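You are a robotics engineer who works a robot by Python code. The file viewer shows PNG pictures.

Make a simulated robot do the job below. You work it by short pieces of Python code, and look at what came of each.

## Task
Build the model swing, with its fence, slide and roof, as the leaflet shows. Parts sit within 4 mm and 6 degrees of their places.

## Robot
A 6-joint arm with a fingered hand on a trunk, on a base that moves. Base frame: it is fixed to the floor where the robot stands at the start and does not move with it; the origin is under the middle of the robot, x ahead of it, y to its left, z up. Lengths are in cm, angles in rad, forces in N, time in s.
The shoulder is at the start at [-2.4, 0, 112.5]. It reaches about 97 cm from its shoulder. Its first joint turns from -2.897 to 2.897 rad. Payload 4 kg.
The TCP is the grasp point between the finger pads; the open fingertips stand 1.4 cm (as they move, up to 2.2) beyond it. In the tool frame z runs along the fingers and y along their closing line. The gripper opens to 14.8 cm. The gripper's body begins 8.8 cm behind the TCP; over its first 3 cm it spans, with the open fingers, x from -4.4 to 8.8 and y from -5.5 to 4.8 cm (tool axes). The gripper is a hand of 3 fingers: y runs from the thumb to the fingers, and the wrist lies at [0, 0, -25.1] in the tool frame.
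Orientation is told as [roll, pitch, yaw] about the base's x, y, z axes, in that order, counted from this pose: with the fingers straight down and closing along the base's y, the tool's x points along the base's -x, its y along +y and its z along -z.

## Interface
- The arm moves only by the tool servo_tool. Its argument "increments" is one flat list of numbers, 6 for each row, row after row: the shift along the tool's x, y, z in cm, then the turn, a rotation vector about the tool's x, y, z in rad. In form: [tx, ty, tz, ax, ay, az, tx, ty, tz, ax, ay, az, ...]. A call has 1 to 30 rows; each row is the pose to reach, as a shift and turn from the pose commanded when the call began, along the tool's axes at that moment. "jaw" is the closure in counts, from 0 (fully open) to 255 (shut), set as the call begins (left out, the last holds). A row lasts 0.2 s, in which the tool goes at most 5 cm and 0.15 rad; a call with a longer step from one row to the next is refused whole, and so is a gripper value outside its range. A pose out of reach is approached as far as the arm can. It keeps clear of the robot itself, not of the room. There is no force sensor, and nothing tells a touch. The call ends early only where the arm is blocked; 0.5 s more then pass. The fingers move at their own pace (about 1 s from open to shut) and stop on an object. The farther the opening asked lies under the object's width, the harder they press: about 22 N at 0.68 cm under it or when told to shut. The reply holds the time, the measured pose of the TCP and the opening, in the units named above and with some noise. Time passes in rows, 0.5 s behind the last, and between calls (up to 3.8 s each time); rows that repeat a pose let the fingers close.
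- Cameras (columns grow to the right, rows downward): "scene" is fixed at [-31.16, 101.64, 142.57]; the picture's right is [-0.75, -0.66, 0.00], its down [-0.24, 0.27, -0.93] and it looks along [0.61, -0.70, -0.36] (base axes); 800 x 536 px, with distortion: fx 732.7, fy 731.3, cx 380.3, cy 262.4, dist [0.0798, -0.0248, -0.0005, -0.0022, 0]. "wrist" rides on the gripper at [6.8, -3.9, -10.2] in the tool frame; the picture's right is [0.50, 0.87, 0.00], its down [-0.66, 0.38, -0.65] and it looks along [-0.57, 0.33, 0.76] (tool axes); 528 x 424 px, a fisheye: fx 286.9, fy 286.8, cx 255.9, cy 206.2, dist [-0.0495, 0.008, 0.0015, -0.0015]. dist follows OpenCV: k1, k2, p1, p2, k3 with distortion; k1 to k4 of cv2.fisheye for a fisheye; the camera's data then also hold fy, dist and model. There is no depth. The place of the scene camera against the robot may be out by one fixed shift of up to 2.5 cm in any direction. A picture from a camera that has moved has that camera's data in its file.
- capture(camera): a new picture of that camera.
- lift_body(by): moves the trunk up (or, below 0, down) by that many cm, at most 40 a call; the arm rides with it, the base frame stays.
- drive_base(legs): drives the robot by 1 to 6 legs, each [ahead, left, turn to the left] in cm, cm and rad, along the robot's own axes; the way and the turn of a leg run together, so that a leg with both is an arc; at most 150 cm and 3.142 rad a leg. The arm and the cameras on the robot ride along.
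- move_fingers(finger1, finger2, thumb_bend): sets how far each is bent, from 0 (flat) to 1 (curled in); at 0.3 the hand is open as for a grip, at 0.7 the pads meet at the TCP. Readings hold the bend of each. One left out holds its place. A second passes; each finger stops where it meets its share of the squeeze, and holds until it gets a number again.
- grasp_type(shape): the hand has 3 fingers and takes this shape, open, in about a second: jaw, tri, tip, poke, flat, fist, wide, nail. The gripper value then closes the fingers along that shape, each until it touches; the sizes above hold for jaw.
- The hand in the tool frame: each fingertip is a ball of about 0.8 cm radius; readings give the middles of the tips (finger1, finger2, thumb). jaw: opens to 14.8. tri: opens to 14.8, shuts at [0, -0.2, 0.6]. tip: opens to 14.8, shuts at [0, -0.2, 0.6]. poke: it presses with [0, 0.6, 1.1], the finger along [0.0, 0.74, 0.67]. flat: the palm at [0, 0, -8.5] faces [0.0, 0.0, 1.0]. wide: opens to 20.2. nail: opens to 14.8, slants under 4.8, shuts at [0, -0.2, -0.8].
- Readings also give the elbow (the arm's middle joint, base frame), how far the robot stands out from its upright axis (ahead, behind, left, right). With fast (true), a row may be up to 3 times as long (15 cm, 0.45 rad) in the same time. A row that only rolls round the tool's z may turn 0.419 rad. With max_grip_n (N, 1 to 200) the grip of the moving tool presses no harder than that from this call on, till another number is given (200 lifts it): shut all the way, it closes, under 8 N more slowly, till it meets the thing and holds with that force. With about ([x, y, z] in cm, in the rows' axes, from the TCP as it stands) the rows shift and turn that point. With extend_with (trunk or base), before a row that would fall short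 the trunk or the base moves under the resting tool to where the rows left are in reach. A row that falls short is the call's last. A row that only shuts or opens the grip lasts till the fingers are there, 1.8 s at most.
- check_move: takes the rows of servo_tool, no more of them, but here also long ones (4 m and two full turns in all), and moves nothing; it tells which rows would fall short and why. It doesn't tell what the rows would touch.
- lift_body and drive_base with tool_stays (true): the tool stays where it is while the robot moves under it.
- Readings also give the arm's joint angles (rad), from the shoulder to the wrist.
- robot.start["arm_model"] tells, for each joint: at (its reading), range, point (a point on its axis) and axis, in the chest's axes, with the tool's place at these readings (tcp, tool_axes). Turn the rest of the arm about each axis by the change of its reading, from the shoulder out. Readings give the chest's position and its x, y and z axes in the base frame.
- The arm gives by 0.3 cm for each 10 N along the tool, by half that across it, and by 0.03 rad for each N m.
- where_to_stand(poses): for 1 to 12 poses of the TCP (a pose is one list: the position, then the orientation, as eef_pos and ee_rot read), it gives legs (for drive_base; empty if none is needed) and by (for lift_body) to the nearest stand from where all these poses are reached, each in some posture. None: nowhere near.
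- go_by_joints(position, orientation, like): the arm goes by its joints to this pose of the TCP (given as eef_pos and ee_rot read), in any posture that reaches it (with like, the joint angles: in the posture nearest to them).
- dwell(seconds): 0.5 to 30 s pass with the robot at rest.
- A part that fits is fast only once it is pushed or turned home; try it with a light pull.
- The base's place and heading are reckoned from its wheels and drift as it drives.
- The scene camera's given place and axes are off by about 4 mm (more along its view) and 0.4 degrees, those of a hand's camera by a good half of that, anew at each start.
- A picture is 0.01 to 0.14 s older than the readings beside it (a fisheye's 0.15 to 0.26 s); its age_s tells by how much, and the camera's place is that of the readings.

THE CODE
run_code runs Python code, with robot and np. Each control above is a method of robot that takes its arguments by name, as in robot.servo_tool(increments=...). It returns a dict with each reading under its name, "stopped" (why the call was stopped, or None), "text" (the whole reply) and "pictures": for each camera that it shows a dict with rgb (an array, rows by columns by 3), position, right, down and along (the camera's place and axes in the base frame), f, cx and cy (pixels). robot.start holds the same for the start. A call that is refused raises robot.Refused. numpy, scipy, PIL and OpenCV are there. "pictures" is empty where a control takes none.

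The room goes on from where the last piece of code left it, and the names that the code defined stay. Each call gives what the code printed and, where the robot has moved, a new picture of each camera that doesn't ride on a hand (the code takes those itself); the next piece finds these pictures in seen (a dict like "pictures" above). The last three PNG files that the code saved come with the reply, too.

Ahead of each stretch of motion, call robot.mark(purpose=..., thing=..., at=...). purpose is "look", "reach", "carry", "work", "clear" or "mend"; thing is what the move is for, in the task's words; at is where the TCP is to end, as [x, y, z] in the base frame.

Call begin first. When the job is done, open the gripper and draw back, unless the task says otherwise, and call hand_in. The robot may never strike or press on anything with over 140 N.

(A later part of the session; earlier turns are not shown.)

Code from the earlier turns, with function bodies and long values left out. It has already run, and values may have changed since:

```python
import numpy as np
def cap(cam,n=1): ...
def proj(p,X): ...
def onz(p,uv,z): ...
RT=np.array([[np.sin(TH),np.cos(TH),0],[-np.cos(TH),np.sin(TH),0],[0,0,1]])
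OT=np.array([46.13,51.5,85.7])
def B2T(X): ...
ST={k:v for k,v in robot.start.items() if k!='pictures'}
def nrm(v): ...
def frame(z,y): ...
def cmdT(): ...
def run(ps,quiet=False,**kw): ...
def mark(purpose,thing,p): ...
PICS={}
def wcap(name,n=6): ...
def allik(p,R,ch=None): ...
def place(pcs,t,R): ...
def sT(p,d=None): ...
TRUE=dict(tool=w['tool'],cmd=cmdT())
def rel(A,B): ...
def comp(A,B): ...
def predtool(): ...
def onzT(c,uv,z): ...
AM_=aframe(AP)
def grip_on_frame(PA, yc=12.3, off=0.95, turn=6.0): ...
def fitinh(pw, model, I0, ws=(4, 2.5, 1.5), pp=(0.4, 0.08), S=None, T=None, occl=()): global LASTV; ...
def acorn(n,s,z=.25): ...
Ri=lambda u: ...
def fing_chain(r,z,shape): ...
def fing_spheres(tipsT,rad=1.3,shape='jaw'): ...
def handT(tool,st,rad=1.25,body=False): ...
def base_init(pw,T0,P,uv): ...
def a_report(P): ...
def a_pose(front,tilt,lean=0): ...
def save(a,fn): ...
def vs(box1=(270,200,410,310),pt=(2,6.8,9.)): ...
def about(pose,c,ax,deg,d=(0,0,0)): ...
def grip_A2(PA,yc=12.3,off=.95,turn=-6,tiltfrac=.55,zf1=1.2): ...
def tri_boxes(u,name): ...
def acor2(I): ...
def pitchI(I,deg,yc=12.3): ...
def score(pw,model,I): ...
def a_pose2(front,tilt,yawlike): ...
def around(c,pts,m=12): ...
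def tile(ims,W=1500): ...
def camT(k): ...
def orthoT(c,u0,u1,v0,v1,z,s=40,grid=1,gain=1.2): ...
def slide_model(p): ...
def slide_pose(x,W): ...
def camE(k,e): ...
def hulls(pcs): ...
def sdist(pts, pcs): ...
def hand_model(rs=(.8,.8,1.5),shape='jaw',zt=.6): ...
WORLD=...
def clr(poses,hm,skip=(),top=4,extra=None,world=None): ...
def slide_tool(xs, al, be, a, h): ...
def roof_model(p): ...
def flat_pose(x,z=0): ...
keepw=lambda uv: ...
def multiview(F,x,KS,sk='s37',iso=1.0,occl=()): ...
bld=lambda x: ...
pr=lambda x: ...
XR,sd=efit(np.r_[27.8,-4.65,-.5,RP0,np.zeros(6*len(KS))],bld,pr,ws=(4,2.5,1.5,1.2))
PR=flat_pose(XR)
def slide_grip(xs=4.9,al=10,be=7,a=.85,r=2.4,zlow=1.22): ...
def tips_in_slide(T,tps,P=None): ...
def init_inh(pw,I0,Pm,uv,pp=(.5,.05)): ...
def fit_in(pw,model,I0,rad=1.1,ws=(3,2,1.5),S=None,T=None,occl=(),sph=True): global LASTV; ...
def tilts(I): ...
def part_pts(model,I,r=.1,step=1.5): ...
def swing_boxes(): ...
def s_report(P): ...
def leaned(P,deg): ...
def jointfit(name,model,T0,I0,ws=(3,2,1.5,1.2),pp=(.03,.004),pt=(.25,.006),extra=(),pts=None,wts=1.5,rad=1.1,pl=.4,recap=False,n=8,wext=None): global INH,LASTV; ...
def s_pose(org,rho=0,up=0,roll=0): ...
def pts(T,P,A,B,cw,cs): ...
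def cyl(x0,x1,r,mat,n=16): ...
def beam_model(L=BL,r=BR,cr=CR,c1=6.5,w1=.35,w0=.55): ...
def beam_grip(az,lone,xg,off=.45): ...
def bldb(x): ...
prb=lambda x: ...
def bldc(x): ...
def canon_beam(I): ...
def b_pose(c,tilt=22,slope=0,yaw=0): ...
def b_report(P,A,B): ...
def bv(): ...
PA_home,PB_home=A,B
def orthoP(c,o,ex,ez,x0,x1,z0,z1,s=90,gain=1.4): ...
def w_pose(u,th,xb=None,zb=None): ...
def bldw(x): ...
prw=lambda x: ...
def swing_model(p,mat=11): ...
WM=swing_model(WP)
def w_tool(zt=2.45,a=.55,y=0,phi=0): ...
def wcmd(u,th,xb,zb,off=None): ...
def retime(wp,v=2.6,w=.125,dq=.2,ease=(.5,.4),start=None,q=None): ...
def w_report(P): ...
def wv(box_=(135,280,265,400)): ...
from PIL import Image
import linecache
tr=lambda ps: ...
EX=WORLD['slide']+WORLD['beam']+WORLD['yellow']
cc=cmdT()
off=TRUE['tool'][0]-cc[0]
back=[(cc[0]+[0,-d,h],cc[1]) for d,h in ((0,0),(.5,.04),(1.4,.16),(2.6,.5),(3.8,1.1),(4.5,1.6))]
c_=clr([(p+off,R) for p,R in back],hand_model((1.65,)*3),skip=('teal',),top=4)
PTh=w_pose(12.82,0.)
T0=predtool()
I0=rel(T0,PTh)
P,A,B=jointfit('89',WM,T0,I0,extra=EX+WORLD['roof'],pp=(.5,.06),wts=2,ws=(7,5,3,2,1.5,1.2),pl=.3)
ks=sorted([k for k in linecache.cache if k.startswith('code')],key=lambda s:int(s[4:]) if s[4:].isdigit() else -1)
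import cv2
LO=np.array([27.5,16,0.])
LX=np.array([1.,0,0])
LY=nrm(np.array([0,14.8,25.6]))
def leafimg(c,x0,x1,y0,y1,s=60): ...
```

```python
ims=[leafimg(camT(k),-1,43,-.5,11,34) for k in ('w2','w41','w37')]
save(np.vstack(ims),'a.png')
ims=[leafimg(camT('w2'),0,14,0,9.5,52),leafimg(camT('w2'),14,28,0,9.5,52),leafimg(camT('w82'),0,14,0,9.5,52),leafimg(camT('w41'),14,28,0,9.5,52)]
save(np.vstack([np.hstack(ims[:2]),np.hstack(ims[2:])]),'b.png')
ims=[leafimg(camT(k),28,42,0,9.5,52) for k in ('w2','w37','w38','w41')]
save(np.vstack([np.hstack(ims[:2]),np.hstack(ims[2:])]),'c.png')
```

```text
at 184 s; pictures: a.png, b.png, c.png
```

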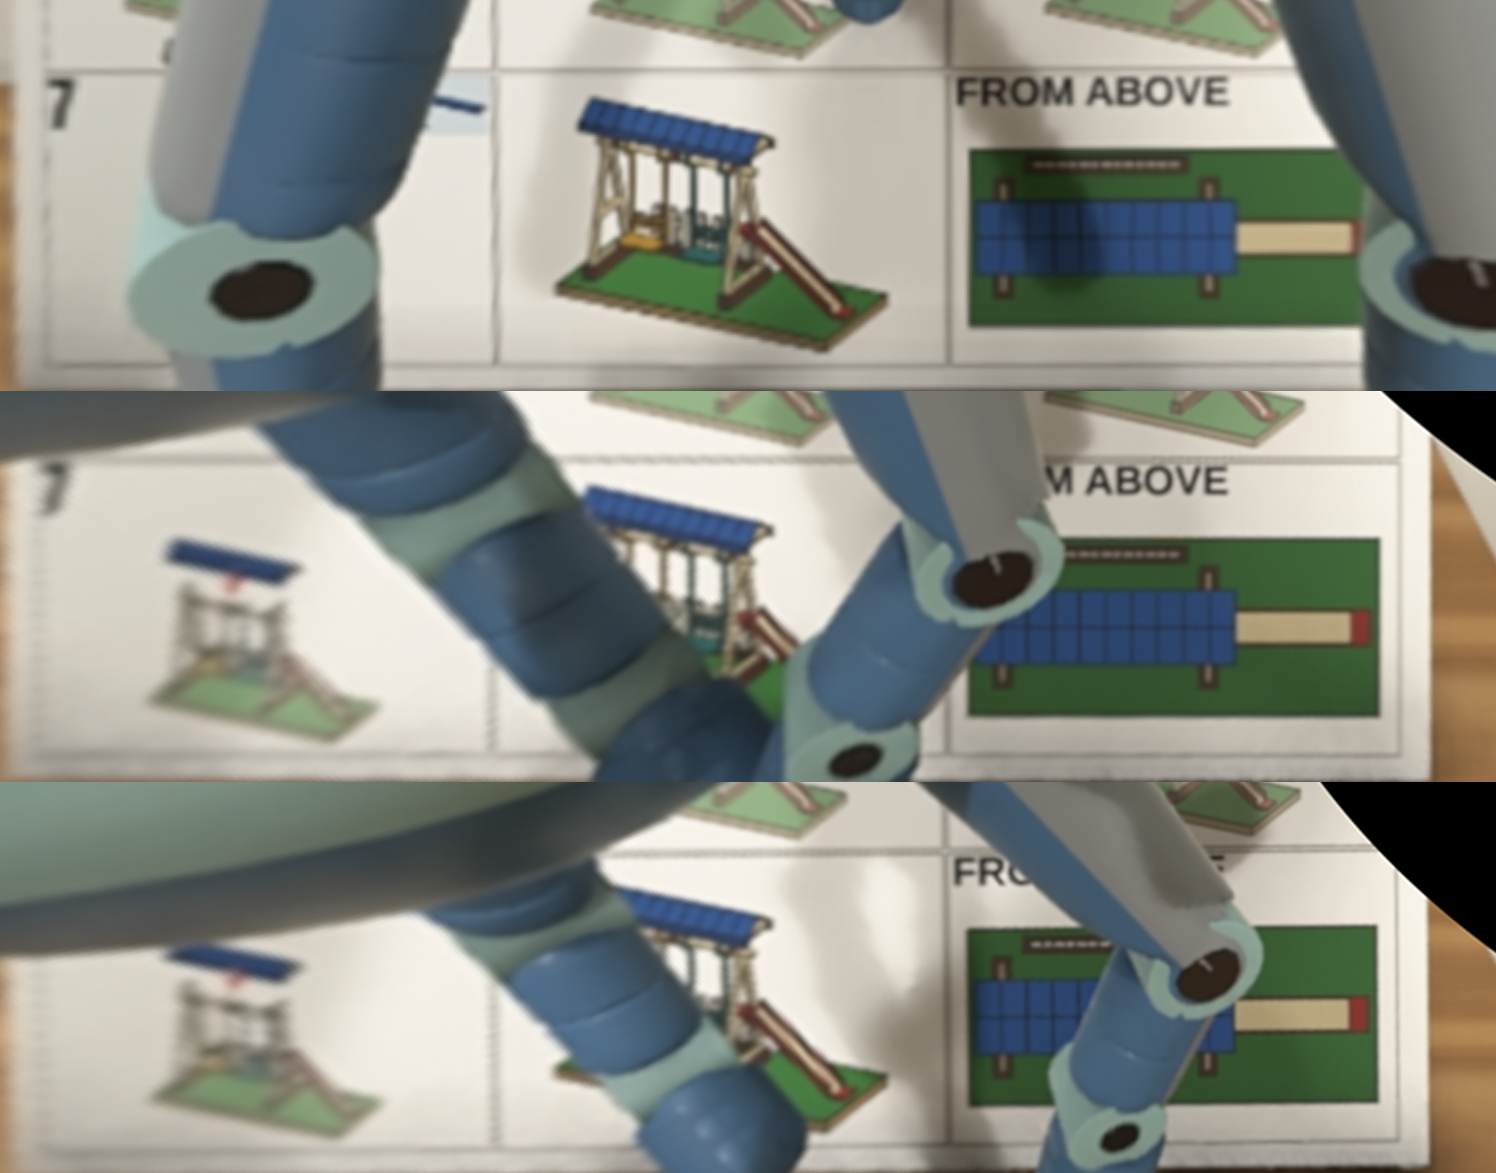

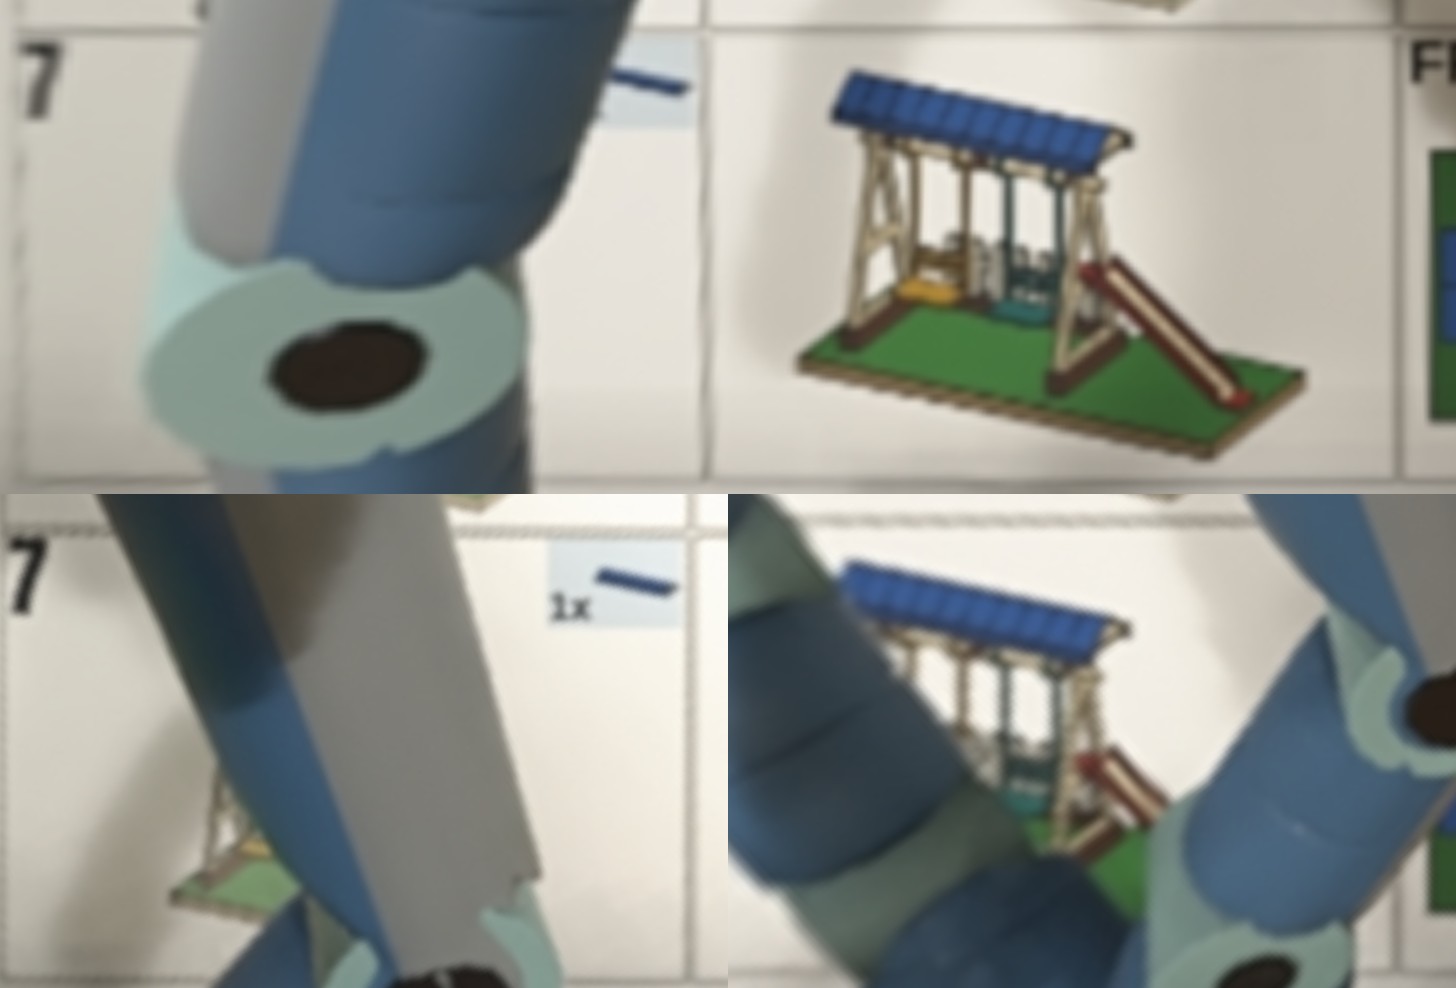

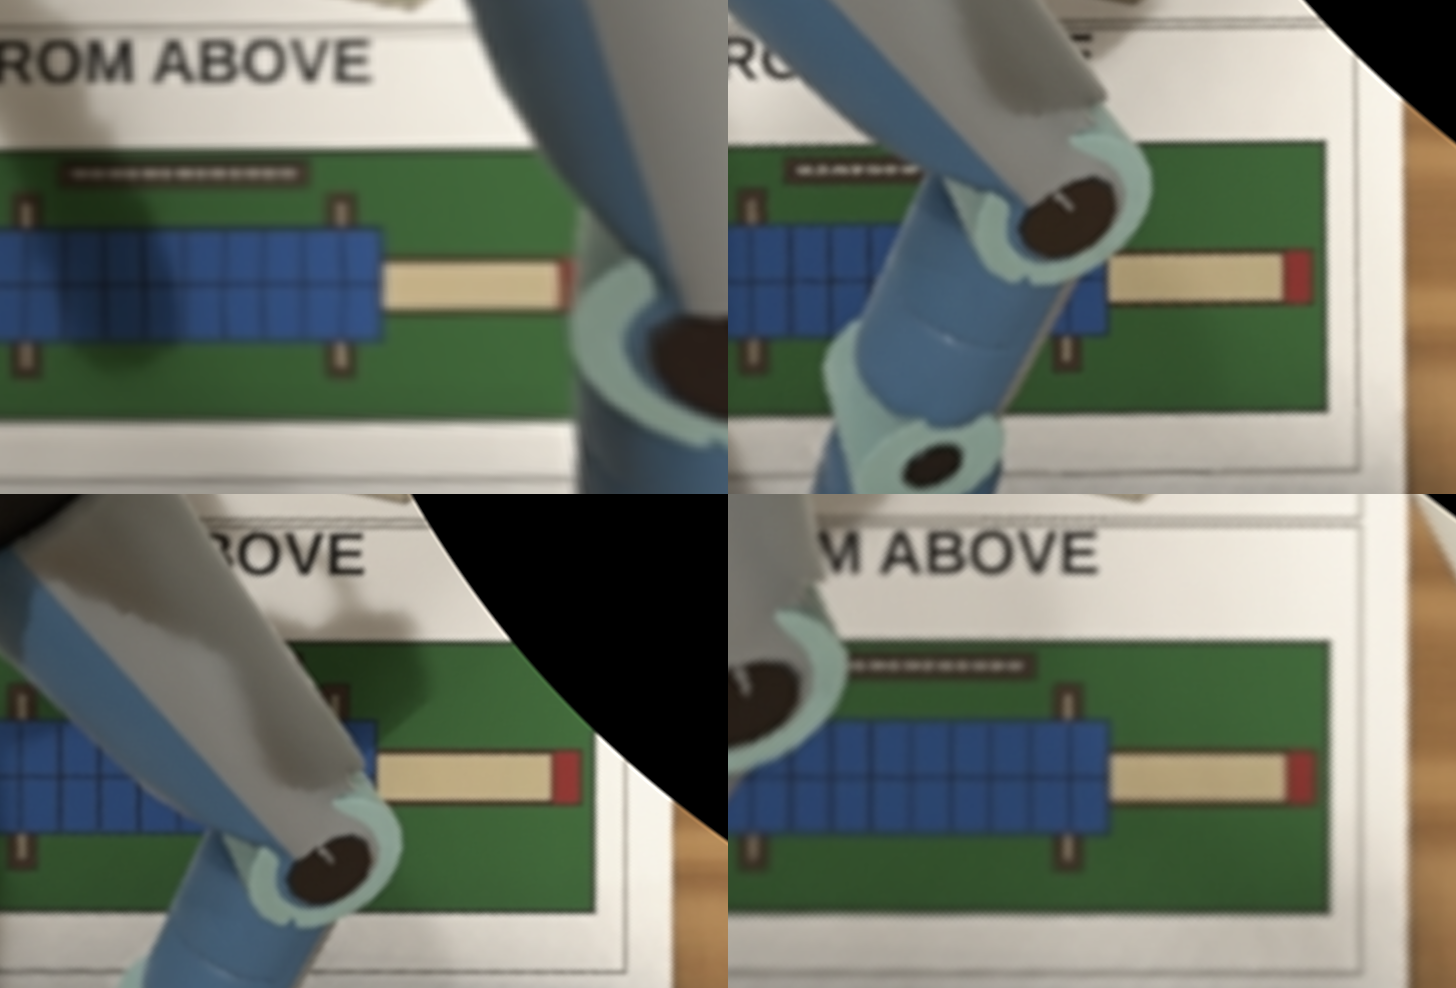

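```python
L_=XR[3]
for sgn in (-1,1):
    e=PR[0]+PR[1]@[sgn*L_/2,0,.4]; res=[]
    for k in PICS:
        if not k.startswith('w') or k.startswith('ww'): continue
        try: c=camT(k)
        except Exception: continue
        d=c['position']-e; uv=proj(c,e[None])
        if d[0]*sgn>0 and (-d)@c['along']>0 and keepw(uv)[0]:
            res.append((round(float(np.degrees(np.arctan2(d[2],abs(d[0]))))),k,round(float(np.linalg.norm(d)),1),uv[0].round().tolist()))
    print(sgn,sorted(res)[:14])
c=sT(PICS['s71']); print(c['position'])
```

```text
-1 [(47, 'w73', 22.3, [7.0, 152.0]), (47, 'w74', 22.3, [8.0, 152.0]), (53, 'w75', 24.0, [32.0, 127.0]), (54, 'w69', 26.9, [44.0, 124.0]), (54, 'w71', 26.8, [45.0, 125.0]), (55, 'w70', 27.0, [45.0, 124.0]), (55, 'w72', 25.4, [40.0, 127.0]), (56, 'w68', 28.5, [48.0, 117.0]), (58, 'w67', 30.5, [57.0, 104.0]), (65, 'w80', 13.5, [518.0, 71.0]), (65, 'w81', 13.5, [518.0, 71.0]), (74, 'w76', 19.5, [491.0, 83.0]), (74, 'w77', 19.8, [485.0, 77.0]), (83, 'w16', 24.3, [4.0, 163.0])]
1 [(24, 'w38', 29.6, [504.0, 257.0]), (24, 'w39', 29.7, [504.0, 259.0]), (30, 'w40', 31.0, [490.0, 231.0]), (30, 'w49', 23.5, [49.0, 146.0]), (30, 'w50', 23.5, [47.0, 147.0]), (31, 'w37', 31.5, [484.0, 229.0]), (35, 'w48', 25.7, [70.0, 135.0]), (39, 'w41', 32.1, [468.0, 196.0]), (39, 'w51', 25.3, [83.0, 120.0]), (72, 'w25', 16.1, [428.0, 199.0]), (72, 'w26', 16.1, [429.0, 198.0]), (75, 'w23', 17.3, [417.0, 185.0]), (75, 'w24', 16.9, [417.0, 188.0]), (76, 'w22', 18.0, [407.0, 170.0])]
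[-64.193 -66.03   58.479]
at 184 s; pictures: none, as the robot has not moved
```

```python
def cg_(k,x,y,h=22,s=11,g=.6):
    a=np.clip(PICS[k]['rgb'],0,255).astype(float); x0,y0=max(0,int(x-h)),max(0,int(y-h)); b=a[y0:y0+2*h,x0:x0+2*h]; b=255*(b/255)**g
    return cv2.resize(np.clip(b,0,255).astype(np.uint8),None,fx=s,fy=s,interpolation=cv2.INTER_CUBIC)
uvs=proj(c,(PR[0]+PR[1]@[-L_/2,0,.8])[None])[0]
S=np.mean([np.asarray(PICS[k]['rgb'],float) for k in ('s71','s72','s82','s83','s69','s70')],0); PICS['savg']=dict(rgb=S)
save(tile([cg_('w38',504,257),cg_('w49',49,146),cg_('w50',47,147),cg_('w48',70,135),cg_('w40',490,231),cg_('savg',*uvs)]),'a.png')
save(cg_('w81',495,50,33,15,.5),'b.png')
```

```text
at 184 s; pictures: a.png, b.png
```

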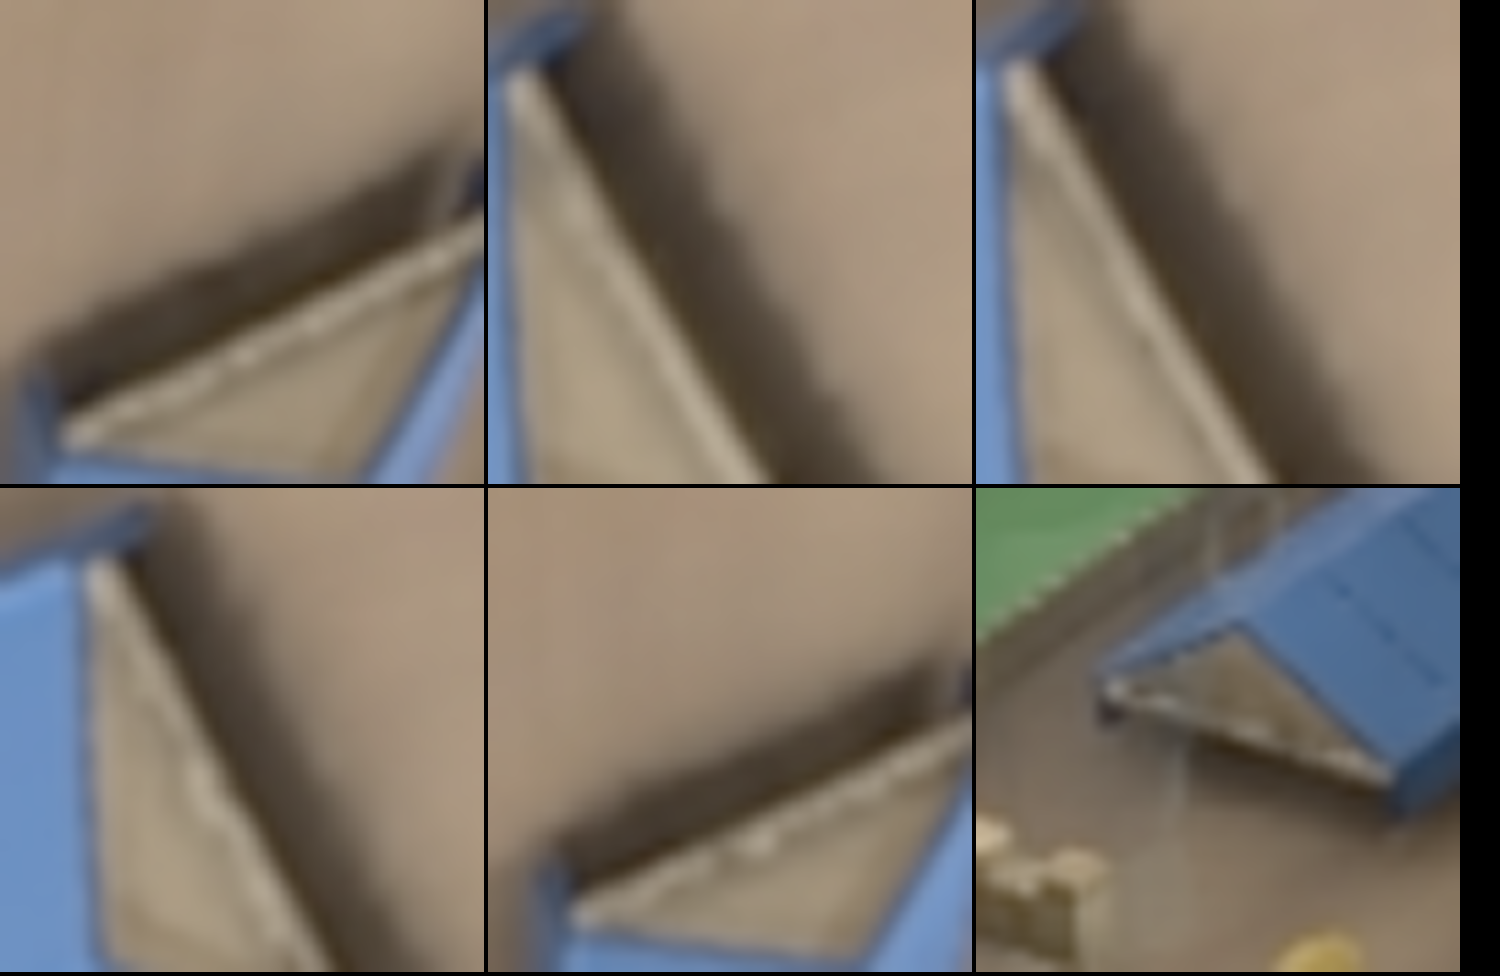

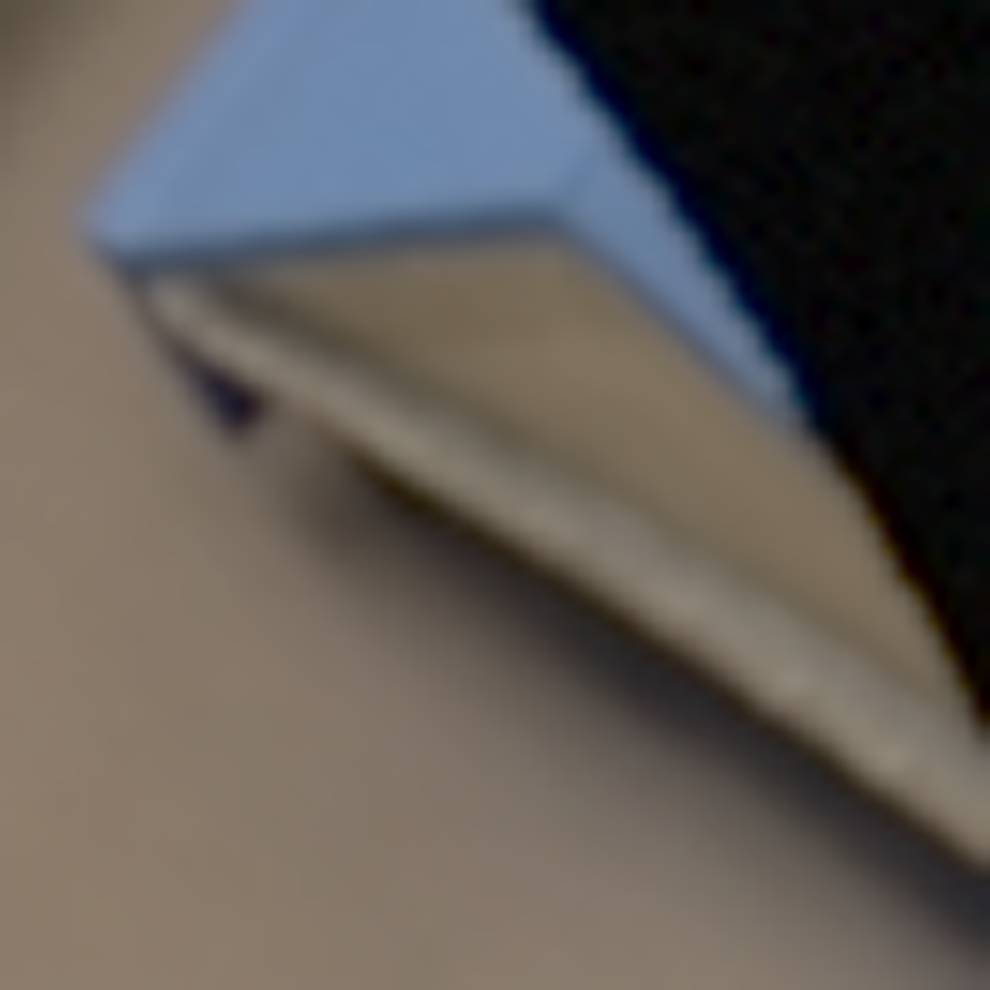

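```python
from PIL import ImageDraw
x0,x1,y0,y1,s=15,26,1,9.5,120
im=leafimg(camT('w2'),x0,x1,y0,y1,s); I=Image.fromarray(im); d=ImageDraw.Draw(I)
for x in range(0,im.shape[1],100): d.line([x,0,x,8],fill=(255,0,0)); d.text((x+2,8),str(x),fill=(255,0,0))
for y in range(0,im.shape[0],100): d.line([0,y,8,y],fill=(255,0,0)); d.text((10,y),str(y),fill=(255,0,0))
I.save('a.png'); LIM=im
for p in AM_: print(p['V'].min(0).round(2),p['V'].max(0).round(2))
print(PA_home,PB_home, XR[3:9])
print(AM_[-1]['V'].round(2),AM_[-2]['V'].round(2))
```

```text
[-4.    0.   -0.25] [4.   1.73 0.25]
[-1.21 11.92 -0.25] [ 1.21 12.74  0.25]
[-2.19  5.72 -0.25] [2.19 6.77 0.25]
[ 0.18  1.73 -0.25] [ 4.   11.92  0.25]
[ 0.42 12.74 -0.25] [ 1.21 15.54  0.25]
[-4.    1.73 -0.25] [-0.18 11.92  0.25]
[-1.21 12.74 -0.25] [-0.42 15.54  0.25]
(array([1.979, 6.763, 1.229]), array([[-0.004,  0.005,  1.   ],
       [ 1.   ,  0.005,  0.004],
       [-0.005,  1.   , -0.005]])) (array([17.024,  6.755,  1.263]), array([[-0.003,  0.021,  1.   ],
       [ 1.   ,  0.003,  0.003],
       [-0.003,  1.   , -0.021]])) [19.102  5.497  0.993  2.634  0.798  0.223]
[[-0.42 12.74 -0.25]
 [-1.21 12.74 -0.25]
 [-1.21 15.19 -0.25]
 [-1.04 15.54 -0.25]
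 [-0.76 15.54 -0.25]
 [-0.42 14.74 -0.25]
 [-0.42 12.74  0.25]
 [-1.21 12.74  0.25]
 [-1.21 15.19  0.25]
 [-1.04 15.54  0.25]
 [-0.76 15.54  0.25]
 [-0.42 14.74  0.25]] [[-2.99  1.73 -0.25]
 [-4.    1.73 -0.25]
 [-1.21 11.92 -0.25]
 [-0.18 11.92 -0.25]
 [-2.99  1.73  0.25]
 [-4.    1.73  0.25]
 [-1.21 11.92  0.25]
 [-0.18 11.92  0.25]]
at 184 s; pictures: a.png
```

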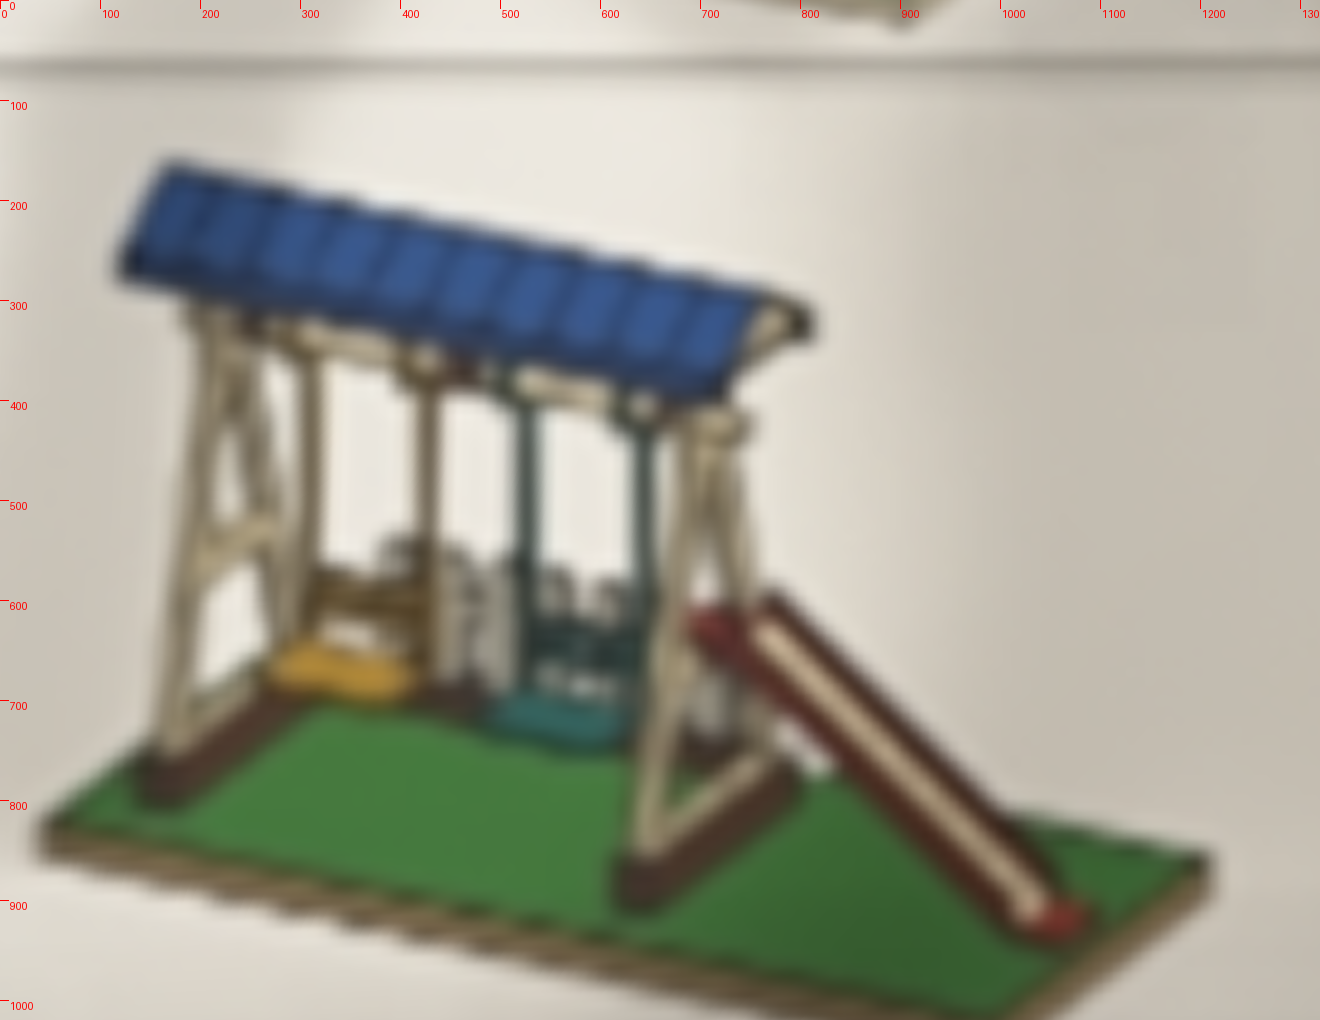

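```python
print(RT.round(4),OT); print({k:v for k,v in ST.items() if k not in ('pictures','text')})
def rtool(side,h=1.18,r=4.73):
    # tool pose in the roof's frame; side=+1: the pair at +y
    R=frame([0,0,-1],[0,side,0]); return np.array([0,side*r/4,h+.6]),R
PRh=(np.array([9.6,6.8,16.0]),np.eye(3))
for side in (1,-1):
    G=comp(PR,rtool(side)); H=comp(PRh,rtool(side)); print(side,G[0].round(2),[q.round(2) for q in allik(*G)],H[0].round(2),[q.round(2) for q in allik(*H)], G[1][:,0].round(2))
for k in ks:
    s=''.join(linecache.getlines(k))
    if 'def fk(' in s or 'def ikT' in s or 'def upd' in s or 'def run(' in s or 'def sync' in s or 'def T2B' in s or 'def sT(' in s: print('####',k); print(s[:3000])
```

```text
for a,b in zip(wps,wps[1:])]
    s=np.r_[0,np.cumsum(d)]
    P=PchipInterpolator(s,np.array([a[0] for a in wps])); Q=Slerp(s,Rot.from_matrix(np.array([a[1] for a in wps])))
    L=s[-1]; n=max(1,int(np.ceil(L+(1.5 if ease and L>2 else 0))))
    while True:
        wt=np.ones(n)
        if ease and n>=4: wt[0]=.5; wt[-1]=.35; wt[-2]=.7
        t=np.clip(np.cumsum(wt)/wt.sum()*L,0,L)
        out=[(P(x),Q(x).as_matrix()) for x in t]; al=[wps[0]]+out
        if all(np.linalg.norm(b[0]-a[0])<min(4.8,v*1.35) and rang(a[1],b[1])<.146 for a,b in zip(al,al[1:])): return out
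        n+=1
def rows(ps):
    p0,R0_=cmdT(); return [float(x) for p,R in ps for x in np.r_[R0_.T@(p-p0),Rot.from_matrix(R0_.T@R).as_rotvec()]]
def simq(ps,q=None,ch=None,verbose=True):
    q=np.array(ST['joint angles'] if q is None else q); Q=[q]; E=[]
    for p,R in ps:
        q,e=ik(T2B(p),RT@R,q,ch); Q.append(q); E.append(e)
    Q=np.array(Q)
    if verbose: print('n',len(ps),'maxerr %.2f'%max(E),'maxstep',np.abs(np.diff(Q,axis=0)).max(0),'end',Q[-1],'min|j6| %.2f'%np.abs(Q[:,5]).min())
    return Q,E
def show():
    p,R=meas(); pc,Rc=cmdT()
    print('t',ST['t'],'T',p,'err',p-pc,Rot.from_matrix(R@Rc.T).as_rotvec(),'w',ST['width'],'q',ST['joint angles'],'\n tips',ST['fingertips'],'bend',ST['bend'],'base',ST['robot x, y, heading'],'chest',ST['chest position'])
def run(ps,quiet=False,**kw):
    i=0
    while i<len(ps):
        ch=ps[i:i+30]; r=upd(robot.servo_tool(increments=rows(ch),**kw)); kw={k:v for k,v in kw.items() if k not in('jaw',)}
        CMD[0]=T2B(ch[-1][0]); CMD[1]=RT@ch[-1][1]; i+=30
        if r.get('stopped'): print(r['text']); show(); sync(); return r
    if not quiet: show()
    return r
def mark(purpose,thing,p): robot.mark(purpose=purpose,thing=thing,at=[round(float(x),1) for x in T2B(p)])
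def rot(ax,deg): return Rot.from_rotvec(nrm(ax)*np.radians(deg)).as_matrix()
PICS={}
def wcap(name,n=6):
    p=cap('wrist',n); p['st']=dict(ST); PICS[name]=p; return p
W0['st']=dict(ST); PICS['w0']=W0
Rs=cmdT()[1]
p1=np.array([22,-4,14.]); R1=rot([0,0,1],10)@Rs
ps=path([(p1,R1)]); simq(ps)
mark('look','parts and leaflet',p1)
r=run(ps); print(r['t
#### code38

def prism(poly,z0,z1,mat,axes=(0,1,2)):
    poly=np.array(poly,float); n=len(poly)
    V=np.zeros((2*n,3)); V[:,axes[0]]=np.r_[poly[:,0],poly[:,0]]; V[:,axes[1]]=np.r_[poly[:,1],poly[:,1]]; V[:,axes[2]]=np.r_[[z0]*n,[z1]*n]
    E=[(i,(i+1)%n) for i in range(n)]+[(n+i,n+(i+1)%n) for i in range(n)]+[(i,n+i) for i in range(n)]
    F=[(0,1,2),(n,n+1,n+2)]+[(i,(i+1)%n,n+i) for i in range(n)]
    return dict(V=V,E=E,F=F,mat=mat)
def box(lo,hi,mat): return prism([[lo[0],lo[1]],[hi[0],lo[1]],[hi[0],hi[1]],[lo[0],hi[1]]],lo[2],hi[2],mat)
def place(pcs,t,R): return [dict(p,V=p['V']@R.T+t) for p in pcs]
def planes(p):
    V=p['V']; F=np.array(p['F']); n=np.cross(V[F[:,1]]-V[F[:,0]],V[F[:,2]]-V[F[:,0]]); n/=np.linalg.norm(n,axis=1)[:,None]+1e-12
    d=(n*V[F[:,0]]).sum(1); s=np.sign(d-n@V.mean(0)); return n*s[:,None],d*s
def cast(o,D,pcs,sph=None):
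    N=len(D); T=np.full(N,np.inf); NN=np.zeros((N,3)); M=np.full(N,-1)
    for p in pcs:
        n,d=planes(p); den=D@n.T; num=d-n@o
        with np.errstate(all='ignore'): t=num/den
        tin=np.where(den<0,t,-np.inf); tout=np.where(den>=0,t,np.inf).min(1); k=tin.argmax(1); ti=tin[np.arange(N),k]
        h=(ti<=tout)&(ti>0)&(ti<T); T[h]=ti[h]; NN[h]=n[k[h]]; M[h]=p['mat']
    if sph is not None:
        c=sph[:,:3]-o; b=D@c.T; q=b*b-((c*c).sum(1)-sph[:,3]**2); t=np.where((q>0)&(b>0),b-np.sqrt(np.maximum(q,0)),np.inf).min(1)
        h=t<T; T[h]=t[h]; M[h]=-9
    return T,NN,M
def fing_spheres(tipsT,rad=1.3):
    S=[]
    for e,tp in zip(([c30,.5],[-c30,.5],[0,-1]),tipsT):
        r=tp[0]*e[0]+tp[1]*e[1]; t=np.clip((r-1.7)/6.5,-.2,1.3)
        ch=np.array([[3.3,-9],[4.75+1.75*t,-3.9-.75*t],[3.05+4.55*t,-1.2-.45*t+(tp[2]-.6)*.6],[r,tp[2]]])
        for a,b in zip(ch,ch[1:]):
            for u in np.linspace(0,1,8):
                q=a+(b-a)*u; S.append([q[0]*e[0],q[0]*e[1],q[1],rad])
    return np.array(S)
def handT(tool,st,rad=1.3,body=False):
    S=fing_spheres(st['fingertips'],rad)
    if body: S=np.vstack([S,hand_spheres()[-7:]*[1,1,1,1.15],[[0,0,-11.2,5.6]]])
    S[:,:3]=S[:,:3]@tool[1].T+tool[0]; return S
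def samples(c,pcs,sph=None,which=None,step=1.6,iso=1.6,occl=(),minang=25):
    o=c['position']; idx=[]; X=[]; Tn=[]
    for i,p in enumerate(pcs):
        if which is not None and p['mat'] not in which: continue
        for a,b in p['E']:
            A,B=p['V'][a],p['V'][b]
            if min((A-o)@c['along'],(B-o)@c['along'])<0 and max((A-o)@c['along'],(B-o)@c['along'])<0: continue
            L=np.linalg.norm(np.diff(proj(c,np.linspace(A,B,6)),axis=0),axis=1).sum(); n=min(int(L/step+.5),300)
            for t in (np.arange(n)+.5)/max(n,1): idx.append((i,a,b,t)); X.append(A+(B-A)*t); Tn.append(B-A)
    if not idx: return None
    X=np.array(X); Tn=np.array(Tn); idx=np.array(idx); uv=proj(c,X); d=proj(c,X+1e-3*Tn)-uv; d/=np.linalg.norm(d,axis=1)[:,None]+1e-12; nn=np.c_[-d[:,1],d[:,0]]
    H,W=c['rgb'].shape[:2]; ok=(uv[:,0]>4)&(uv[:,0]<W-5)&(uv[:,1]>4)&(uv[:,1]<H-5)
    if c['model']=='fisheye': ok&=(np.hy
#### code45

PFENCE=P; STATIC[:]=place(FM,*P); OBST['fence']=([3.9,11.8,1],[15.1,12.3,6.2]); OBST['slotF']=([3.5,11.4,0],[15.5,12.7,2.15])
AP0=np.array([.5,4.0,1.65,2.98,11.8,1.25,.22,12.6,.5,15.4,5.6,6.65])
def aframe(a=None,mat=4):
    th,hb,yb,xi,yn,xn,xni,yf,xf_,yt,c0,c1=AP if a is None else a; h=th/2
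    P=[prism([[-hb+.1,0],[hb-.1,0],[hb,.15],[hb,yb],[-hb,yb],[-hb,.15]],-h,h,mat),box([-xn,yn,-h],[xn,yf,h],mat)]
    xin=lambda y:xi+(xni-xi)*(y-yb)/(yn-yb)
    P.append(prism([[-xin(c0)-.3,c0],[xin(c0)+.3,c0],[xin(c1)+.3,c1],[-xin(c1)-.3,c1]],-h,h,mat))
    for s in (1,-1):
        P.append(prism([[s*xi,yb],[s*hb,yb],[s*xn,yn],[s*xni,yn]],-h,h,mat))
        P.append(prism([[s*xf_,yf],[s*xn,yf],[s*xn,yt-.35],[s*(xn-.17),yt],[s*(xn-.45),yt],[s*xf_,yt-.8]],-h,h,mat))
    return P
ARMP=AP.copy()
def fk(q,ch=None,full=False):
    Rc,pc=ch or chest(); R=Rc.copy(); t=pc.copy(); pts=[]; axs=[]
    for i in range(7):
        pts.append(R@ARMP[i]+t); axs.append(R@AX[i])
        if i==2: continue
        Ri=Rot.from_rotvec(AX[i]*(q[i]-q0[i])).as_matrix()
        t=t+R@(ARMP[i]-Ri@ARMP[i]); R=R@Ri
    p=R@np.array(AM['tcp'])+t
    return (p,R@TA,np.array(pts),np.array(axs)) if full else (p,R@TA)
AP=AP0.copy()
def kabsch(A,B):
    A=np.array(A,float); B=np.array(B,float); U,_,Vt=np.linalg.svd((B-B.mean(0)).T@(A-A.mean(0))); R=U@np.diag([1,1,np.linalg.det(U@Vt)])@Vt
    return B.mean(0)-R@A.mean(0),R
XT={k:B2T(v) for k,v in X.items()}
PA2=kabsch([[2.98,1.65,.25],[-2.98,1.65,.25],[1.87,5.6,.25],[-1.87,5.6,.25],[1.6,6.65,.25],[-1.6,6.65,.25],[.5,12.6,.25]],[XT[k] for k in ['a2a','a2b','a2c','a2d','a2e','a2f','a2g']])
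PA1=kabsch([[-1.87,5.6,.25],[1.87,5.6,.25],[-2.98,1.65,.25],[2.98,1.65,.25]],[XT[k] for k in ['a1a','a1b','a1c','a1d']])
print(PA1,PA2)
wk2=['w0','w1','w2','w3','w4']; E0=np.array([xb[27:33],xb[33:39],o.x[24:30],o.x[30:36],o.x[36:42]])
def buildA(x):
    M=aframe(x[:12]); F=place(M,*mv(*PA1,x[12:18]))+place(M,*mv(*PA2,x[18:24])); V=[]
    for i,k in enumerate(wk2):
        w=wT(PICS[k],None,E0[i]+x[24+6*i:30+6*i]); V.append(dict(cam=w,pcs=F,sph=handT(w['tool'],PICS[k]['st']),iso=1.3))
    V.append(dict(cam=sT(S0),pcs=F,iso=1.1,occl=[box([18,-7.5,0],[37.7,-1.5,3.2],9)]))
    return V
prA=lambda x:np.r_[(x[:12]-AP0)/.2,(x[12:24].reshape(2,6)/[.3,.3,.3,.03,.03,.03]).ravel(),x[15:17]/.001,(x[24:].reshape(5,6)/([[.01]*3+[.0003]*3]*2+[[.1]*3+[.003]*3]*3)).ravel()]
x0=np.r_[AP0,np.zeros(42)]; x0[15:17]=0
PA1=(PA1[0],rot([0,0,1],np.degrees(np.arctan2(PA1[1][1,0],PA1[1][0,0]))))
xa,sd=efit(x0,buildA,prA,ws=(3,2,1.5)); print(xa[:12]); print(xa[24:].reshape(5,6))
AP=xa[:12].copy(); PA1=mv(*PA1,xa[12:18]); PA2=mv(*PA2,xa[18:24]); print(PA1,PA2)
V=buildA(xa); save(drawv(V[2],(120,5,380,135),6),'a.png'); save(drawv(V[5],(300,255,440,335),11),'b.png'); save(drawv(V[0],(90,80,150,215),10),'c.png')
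at 184 s; pictures: none, as the robot has not moved
```

```python
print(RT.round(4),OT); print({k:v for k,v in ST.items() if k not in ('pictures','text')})
for side in (1,-1):
    G=comp(PR,rtool(side)); H=comp(PRh,rtool(side)); print(side,G[0].round(2),[q.round(2) for q in allik(*G)],H[0].round(2),[q.round(2) for q in allik(*H)], G[1][:,0].round(2))
def src(name):
    f=globals()[name]; L=linecache.getlines(f.__code__.co_filename); i=f.__code__.co_firstlineno-1; out=[L[i]]
    for l in L[i+1:]:
        if l[:1] not in ' \t': break
        out.append(l)
    print(''.join(out))
for n in ['T2B','B2T','cmdT','upd','sync','meas','chest','ik','ikT','allik','sT','camT','wT','toolof']: src(n)
```

```text
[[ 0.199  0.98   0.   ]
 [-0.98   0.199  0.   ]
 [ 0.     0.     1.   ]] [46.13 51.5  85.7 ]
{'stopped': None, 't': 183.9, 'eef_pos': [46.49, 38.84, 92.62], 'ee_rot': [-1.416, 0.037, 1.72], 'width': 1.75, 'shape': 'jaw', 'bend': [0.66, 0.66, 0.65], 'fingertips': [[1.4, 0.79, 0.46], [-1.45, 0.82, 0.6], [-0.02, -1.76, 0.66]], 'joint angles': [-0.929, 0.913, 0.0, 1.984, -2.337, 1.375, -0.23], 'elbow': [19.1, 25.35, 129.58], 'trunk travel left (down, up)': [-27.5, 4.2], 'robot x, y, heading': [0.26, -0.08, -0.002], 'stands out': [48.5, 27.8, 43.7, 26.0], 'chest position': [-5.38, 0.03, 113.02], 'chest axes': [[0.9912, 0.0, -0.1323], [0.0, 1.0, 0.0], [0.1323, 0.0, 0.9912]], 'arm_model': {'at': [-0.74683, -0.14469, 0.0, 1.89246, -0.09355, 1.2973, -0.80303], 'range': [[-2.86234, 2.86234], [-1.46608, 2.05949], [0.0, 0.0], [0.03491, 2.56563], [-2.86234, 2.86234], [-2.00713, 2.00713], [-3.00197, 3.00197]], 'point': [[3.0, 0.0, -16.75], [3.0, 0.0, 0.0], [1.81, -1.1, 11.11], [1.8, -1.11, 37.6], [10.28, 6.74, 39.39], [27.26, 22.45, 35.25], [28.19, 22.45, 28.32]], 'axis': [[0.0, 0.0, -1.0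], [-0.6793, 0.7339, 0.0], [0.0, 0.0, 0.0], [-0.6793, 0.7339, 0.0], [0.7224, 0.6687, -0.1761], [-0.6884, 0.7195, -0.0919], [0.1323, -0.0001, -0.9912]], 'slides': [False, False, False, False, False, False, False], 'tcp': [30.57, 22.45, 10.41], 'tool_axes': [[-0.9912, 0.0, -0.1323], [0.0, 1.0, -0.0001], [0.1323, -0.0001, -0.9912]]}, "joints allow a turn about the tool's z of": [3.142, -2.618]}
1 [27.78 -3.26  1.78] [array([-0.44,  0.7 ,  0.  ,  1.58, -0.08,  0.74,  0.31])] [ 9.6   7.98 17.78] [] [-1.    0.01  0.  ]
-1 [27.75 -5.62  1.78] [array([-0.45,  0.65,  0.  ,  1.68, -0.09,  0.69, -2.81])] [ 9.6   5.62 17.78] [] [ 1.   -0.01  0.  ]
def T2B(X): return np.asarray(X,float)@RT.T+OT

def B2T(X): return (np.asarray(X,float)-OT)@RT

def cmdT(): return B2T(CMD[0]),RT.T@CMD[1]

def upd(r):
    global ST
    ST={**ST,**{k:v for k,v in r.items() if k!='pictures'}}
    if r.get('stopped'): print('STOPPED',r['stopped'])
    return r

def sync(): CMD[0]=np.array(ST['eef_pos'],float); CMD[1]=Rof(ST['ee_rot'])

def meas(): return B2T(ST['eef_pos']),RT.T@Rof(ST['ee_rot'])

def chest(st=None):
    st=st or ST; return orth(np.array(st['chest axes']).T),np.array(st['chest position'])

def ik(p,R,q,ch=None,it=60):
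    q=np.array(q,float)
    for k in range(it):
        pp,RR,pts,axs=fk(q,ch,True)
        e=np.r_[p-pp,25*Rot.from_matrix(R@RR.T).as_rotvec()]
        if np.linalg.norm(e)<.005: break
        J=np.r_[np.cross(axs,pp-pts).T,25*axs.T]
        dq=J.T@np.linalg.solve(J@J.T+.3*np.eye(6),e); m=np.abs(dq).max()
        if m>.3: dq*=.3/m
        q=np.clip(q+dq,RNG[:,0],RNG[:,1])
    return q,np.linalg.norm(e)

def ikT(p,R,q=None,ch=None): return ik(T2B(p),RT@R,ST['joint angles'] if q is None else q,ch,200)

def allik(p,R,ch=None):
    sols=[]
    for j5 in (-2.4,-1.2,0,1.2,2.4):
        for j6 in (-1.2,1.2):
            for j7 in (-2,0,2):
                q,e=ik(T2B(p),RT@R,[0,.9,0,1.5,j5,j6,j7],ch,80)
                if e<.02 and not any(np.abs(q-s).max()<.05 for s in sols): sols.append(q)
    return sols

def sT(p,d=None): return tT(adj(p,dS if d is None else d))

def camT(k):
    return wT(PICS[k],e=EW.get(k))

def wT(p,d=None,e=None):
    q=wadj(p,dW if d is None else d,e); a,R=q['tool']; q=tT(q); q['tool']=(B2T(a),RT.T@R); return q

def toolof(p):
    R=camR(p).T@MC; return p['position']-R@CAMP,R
at 184 s; pictures: none, as the robot has not moved
```

```python
print(B2T([0,0,0]), robot.start['stands out'], robot.start['eef_pos'])
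G_=np.array([[u,v,-85.7] for u in (-5,5,15) for v in (-80,-65,-50,-35,-22)])
best=[]
for k in PICS:
    if not k.startswith('w') or k.startswith('ww'): continue
    try: c=camT(k)
    except Exception: continue
    uv=proj(c,G_); ok=keepw(uv)&((G_-c['position'])@c['along']>0); best.append((int(ok.sum()),k))
print(sorted(best)[::-1][:25])
c=sT(PICS['s71']); print(proj(c,G_).round()[[4,9,14]])
```

```text
[ 41.269 -55.471 -85.7  ] [34.5, 27.8, 33.2, 26.0] [26.29, 22.4, 119.21]
[(15, 'w51'), (15, 'w50'), (15, 'w49'), (15, 'w48'), (15, 'w47'), (15, 'w46'), (15, 'w45'), (15, 'w44'), (15, 'w43'), (15, 'w42'), (14, 'w86'), (14, 'w41'), (14, 'w37'), (13, 'w87'), (13, 'w40'), (13, 'w39'), (13, 'w38'), (13, 'w16'), (12, 'w76'), (11, 'w77'), (11, 'w18'), (11, 'w17'), (10, 'w20'), (10, 'w19'), (6, 'w0')]
[[320. 949.]
 [354. 883.]
 [383. 826.]]
at 184 s; pictures: none, as the robot has not moved
```

```python
def foot(k,s=1.4):
    c=camT(k); im=cv2.resize(np.clip(c['rgb'],0,255).astype(np.uint8),None,fx=s,fy=s,interpolation=cv2.INTER_CUBIC)
    cs=np.array([[28,26],[28,-26],[-28,-26],[-28,26],[28,26.]]); Pn=np.vstack([np.linspace(a,b,30) for a,b in zip(cs,cs[1:])]); Pn=B2T(np.c_[Pn,np.zeros(len(Pn))])
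    for d,col in ((0,(0,255,0)),(-14,(255,0,0))):
        Q=Pn+[d,0,0]; ok=(Q-c['position'])@c['along']>0
        for u in proj(c,Q[ok]): cv2.circle(im,(int(u[0]*s),int(u[1]*s)),1,col,-1)
    return im
save(np.vstack([np.hstack([foot('w48'),foot('w44')]),np.hstack([foot('w86'),foot('w16')])]),'a.png')
```

```text
at 184 s; pictures: a.png
```

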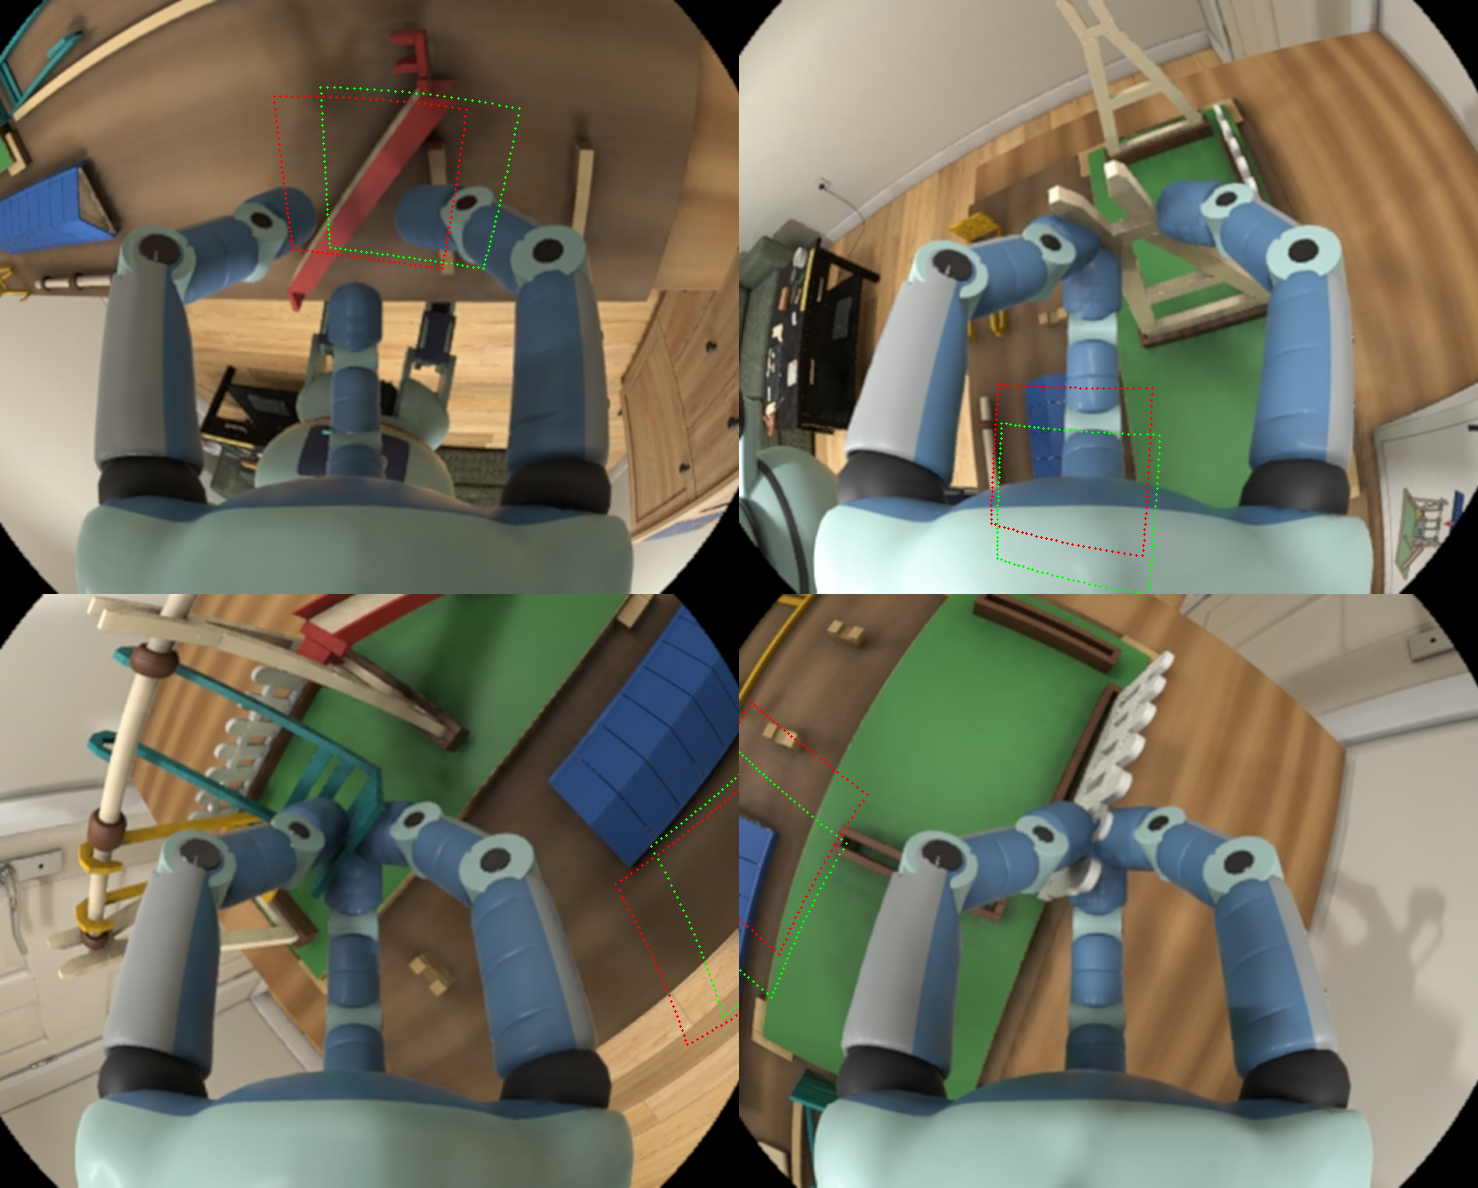

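```python
for k,uv in (('w48',[231/1.4,368/1.4]),('w44',[(878-739)/1.4,277/1.4]),('w44',[(860-739)/1.4,425/1.4])):
    print(k,onz(camT(k),np.array(uv),-85.7).round(0))
ims=[]
for k in ('w47','w45','w42','w76','w41','w37'):
    ims.append(cv2.resize(np.clip(PICS[k]['rgb'],0,255).astype(np.uint8),None,fx=.95,fy=.95))
save(np.vstack([np.hstack(ims[:3]),np.hstack(ims[3:])]),'a.png')
```

```text
w48 [ -71. -160.  -86.]
w44 [ -73. -160.  -86.]
w44 [   5. -173.  -86.]
at 184 s; pictures: a.png
```

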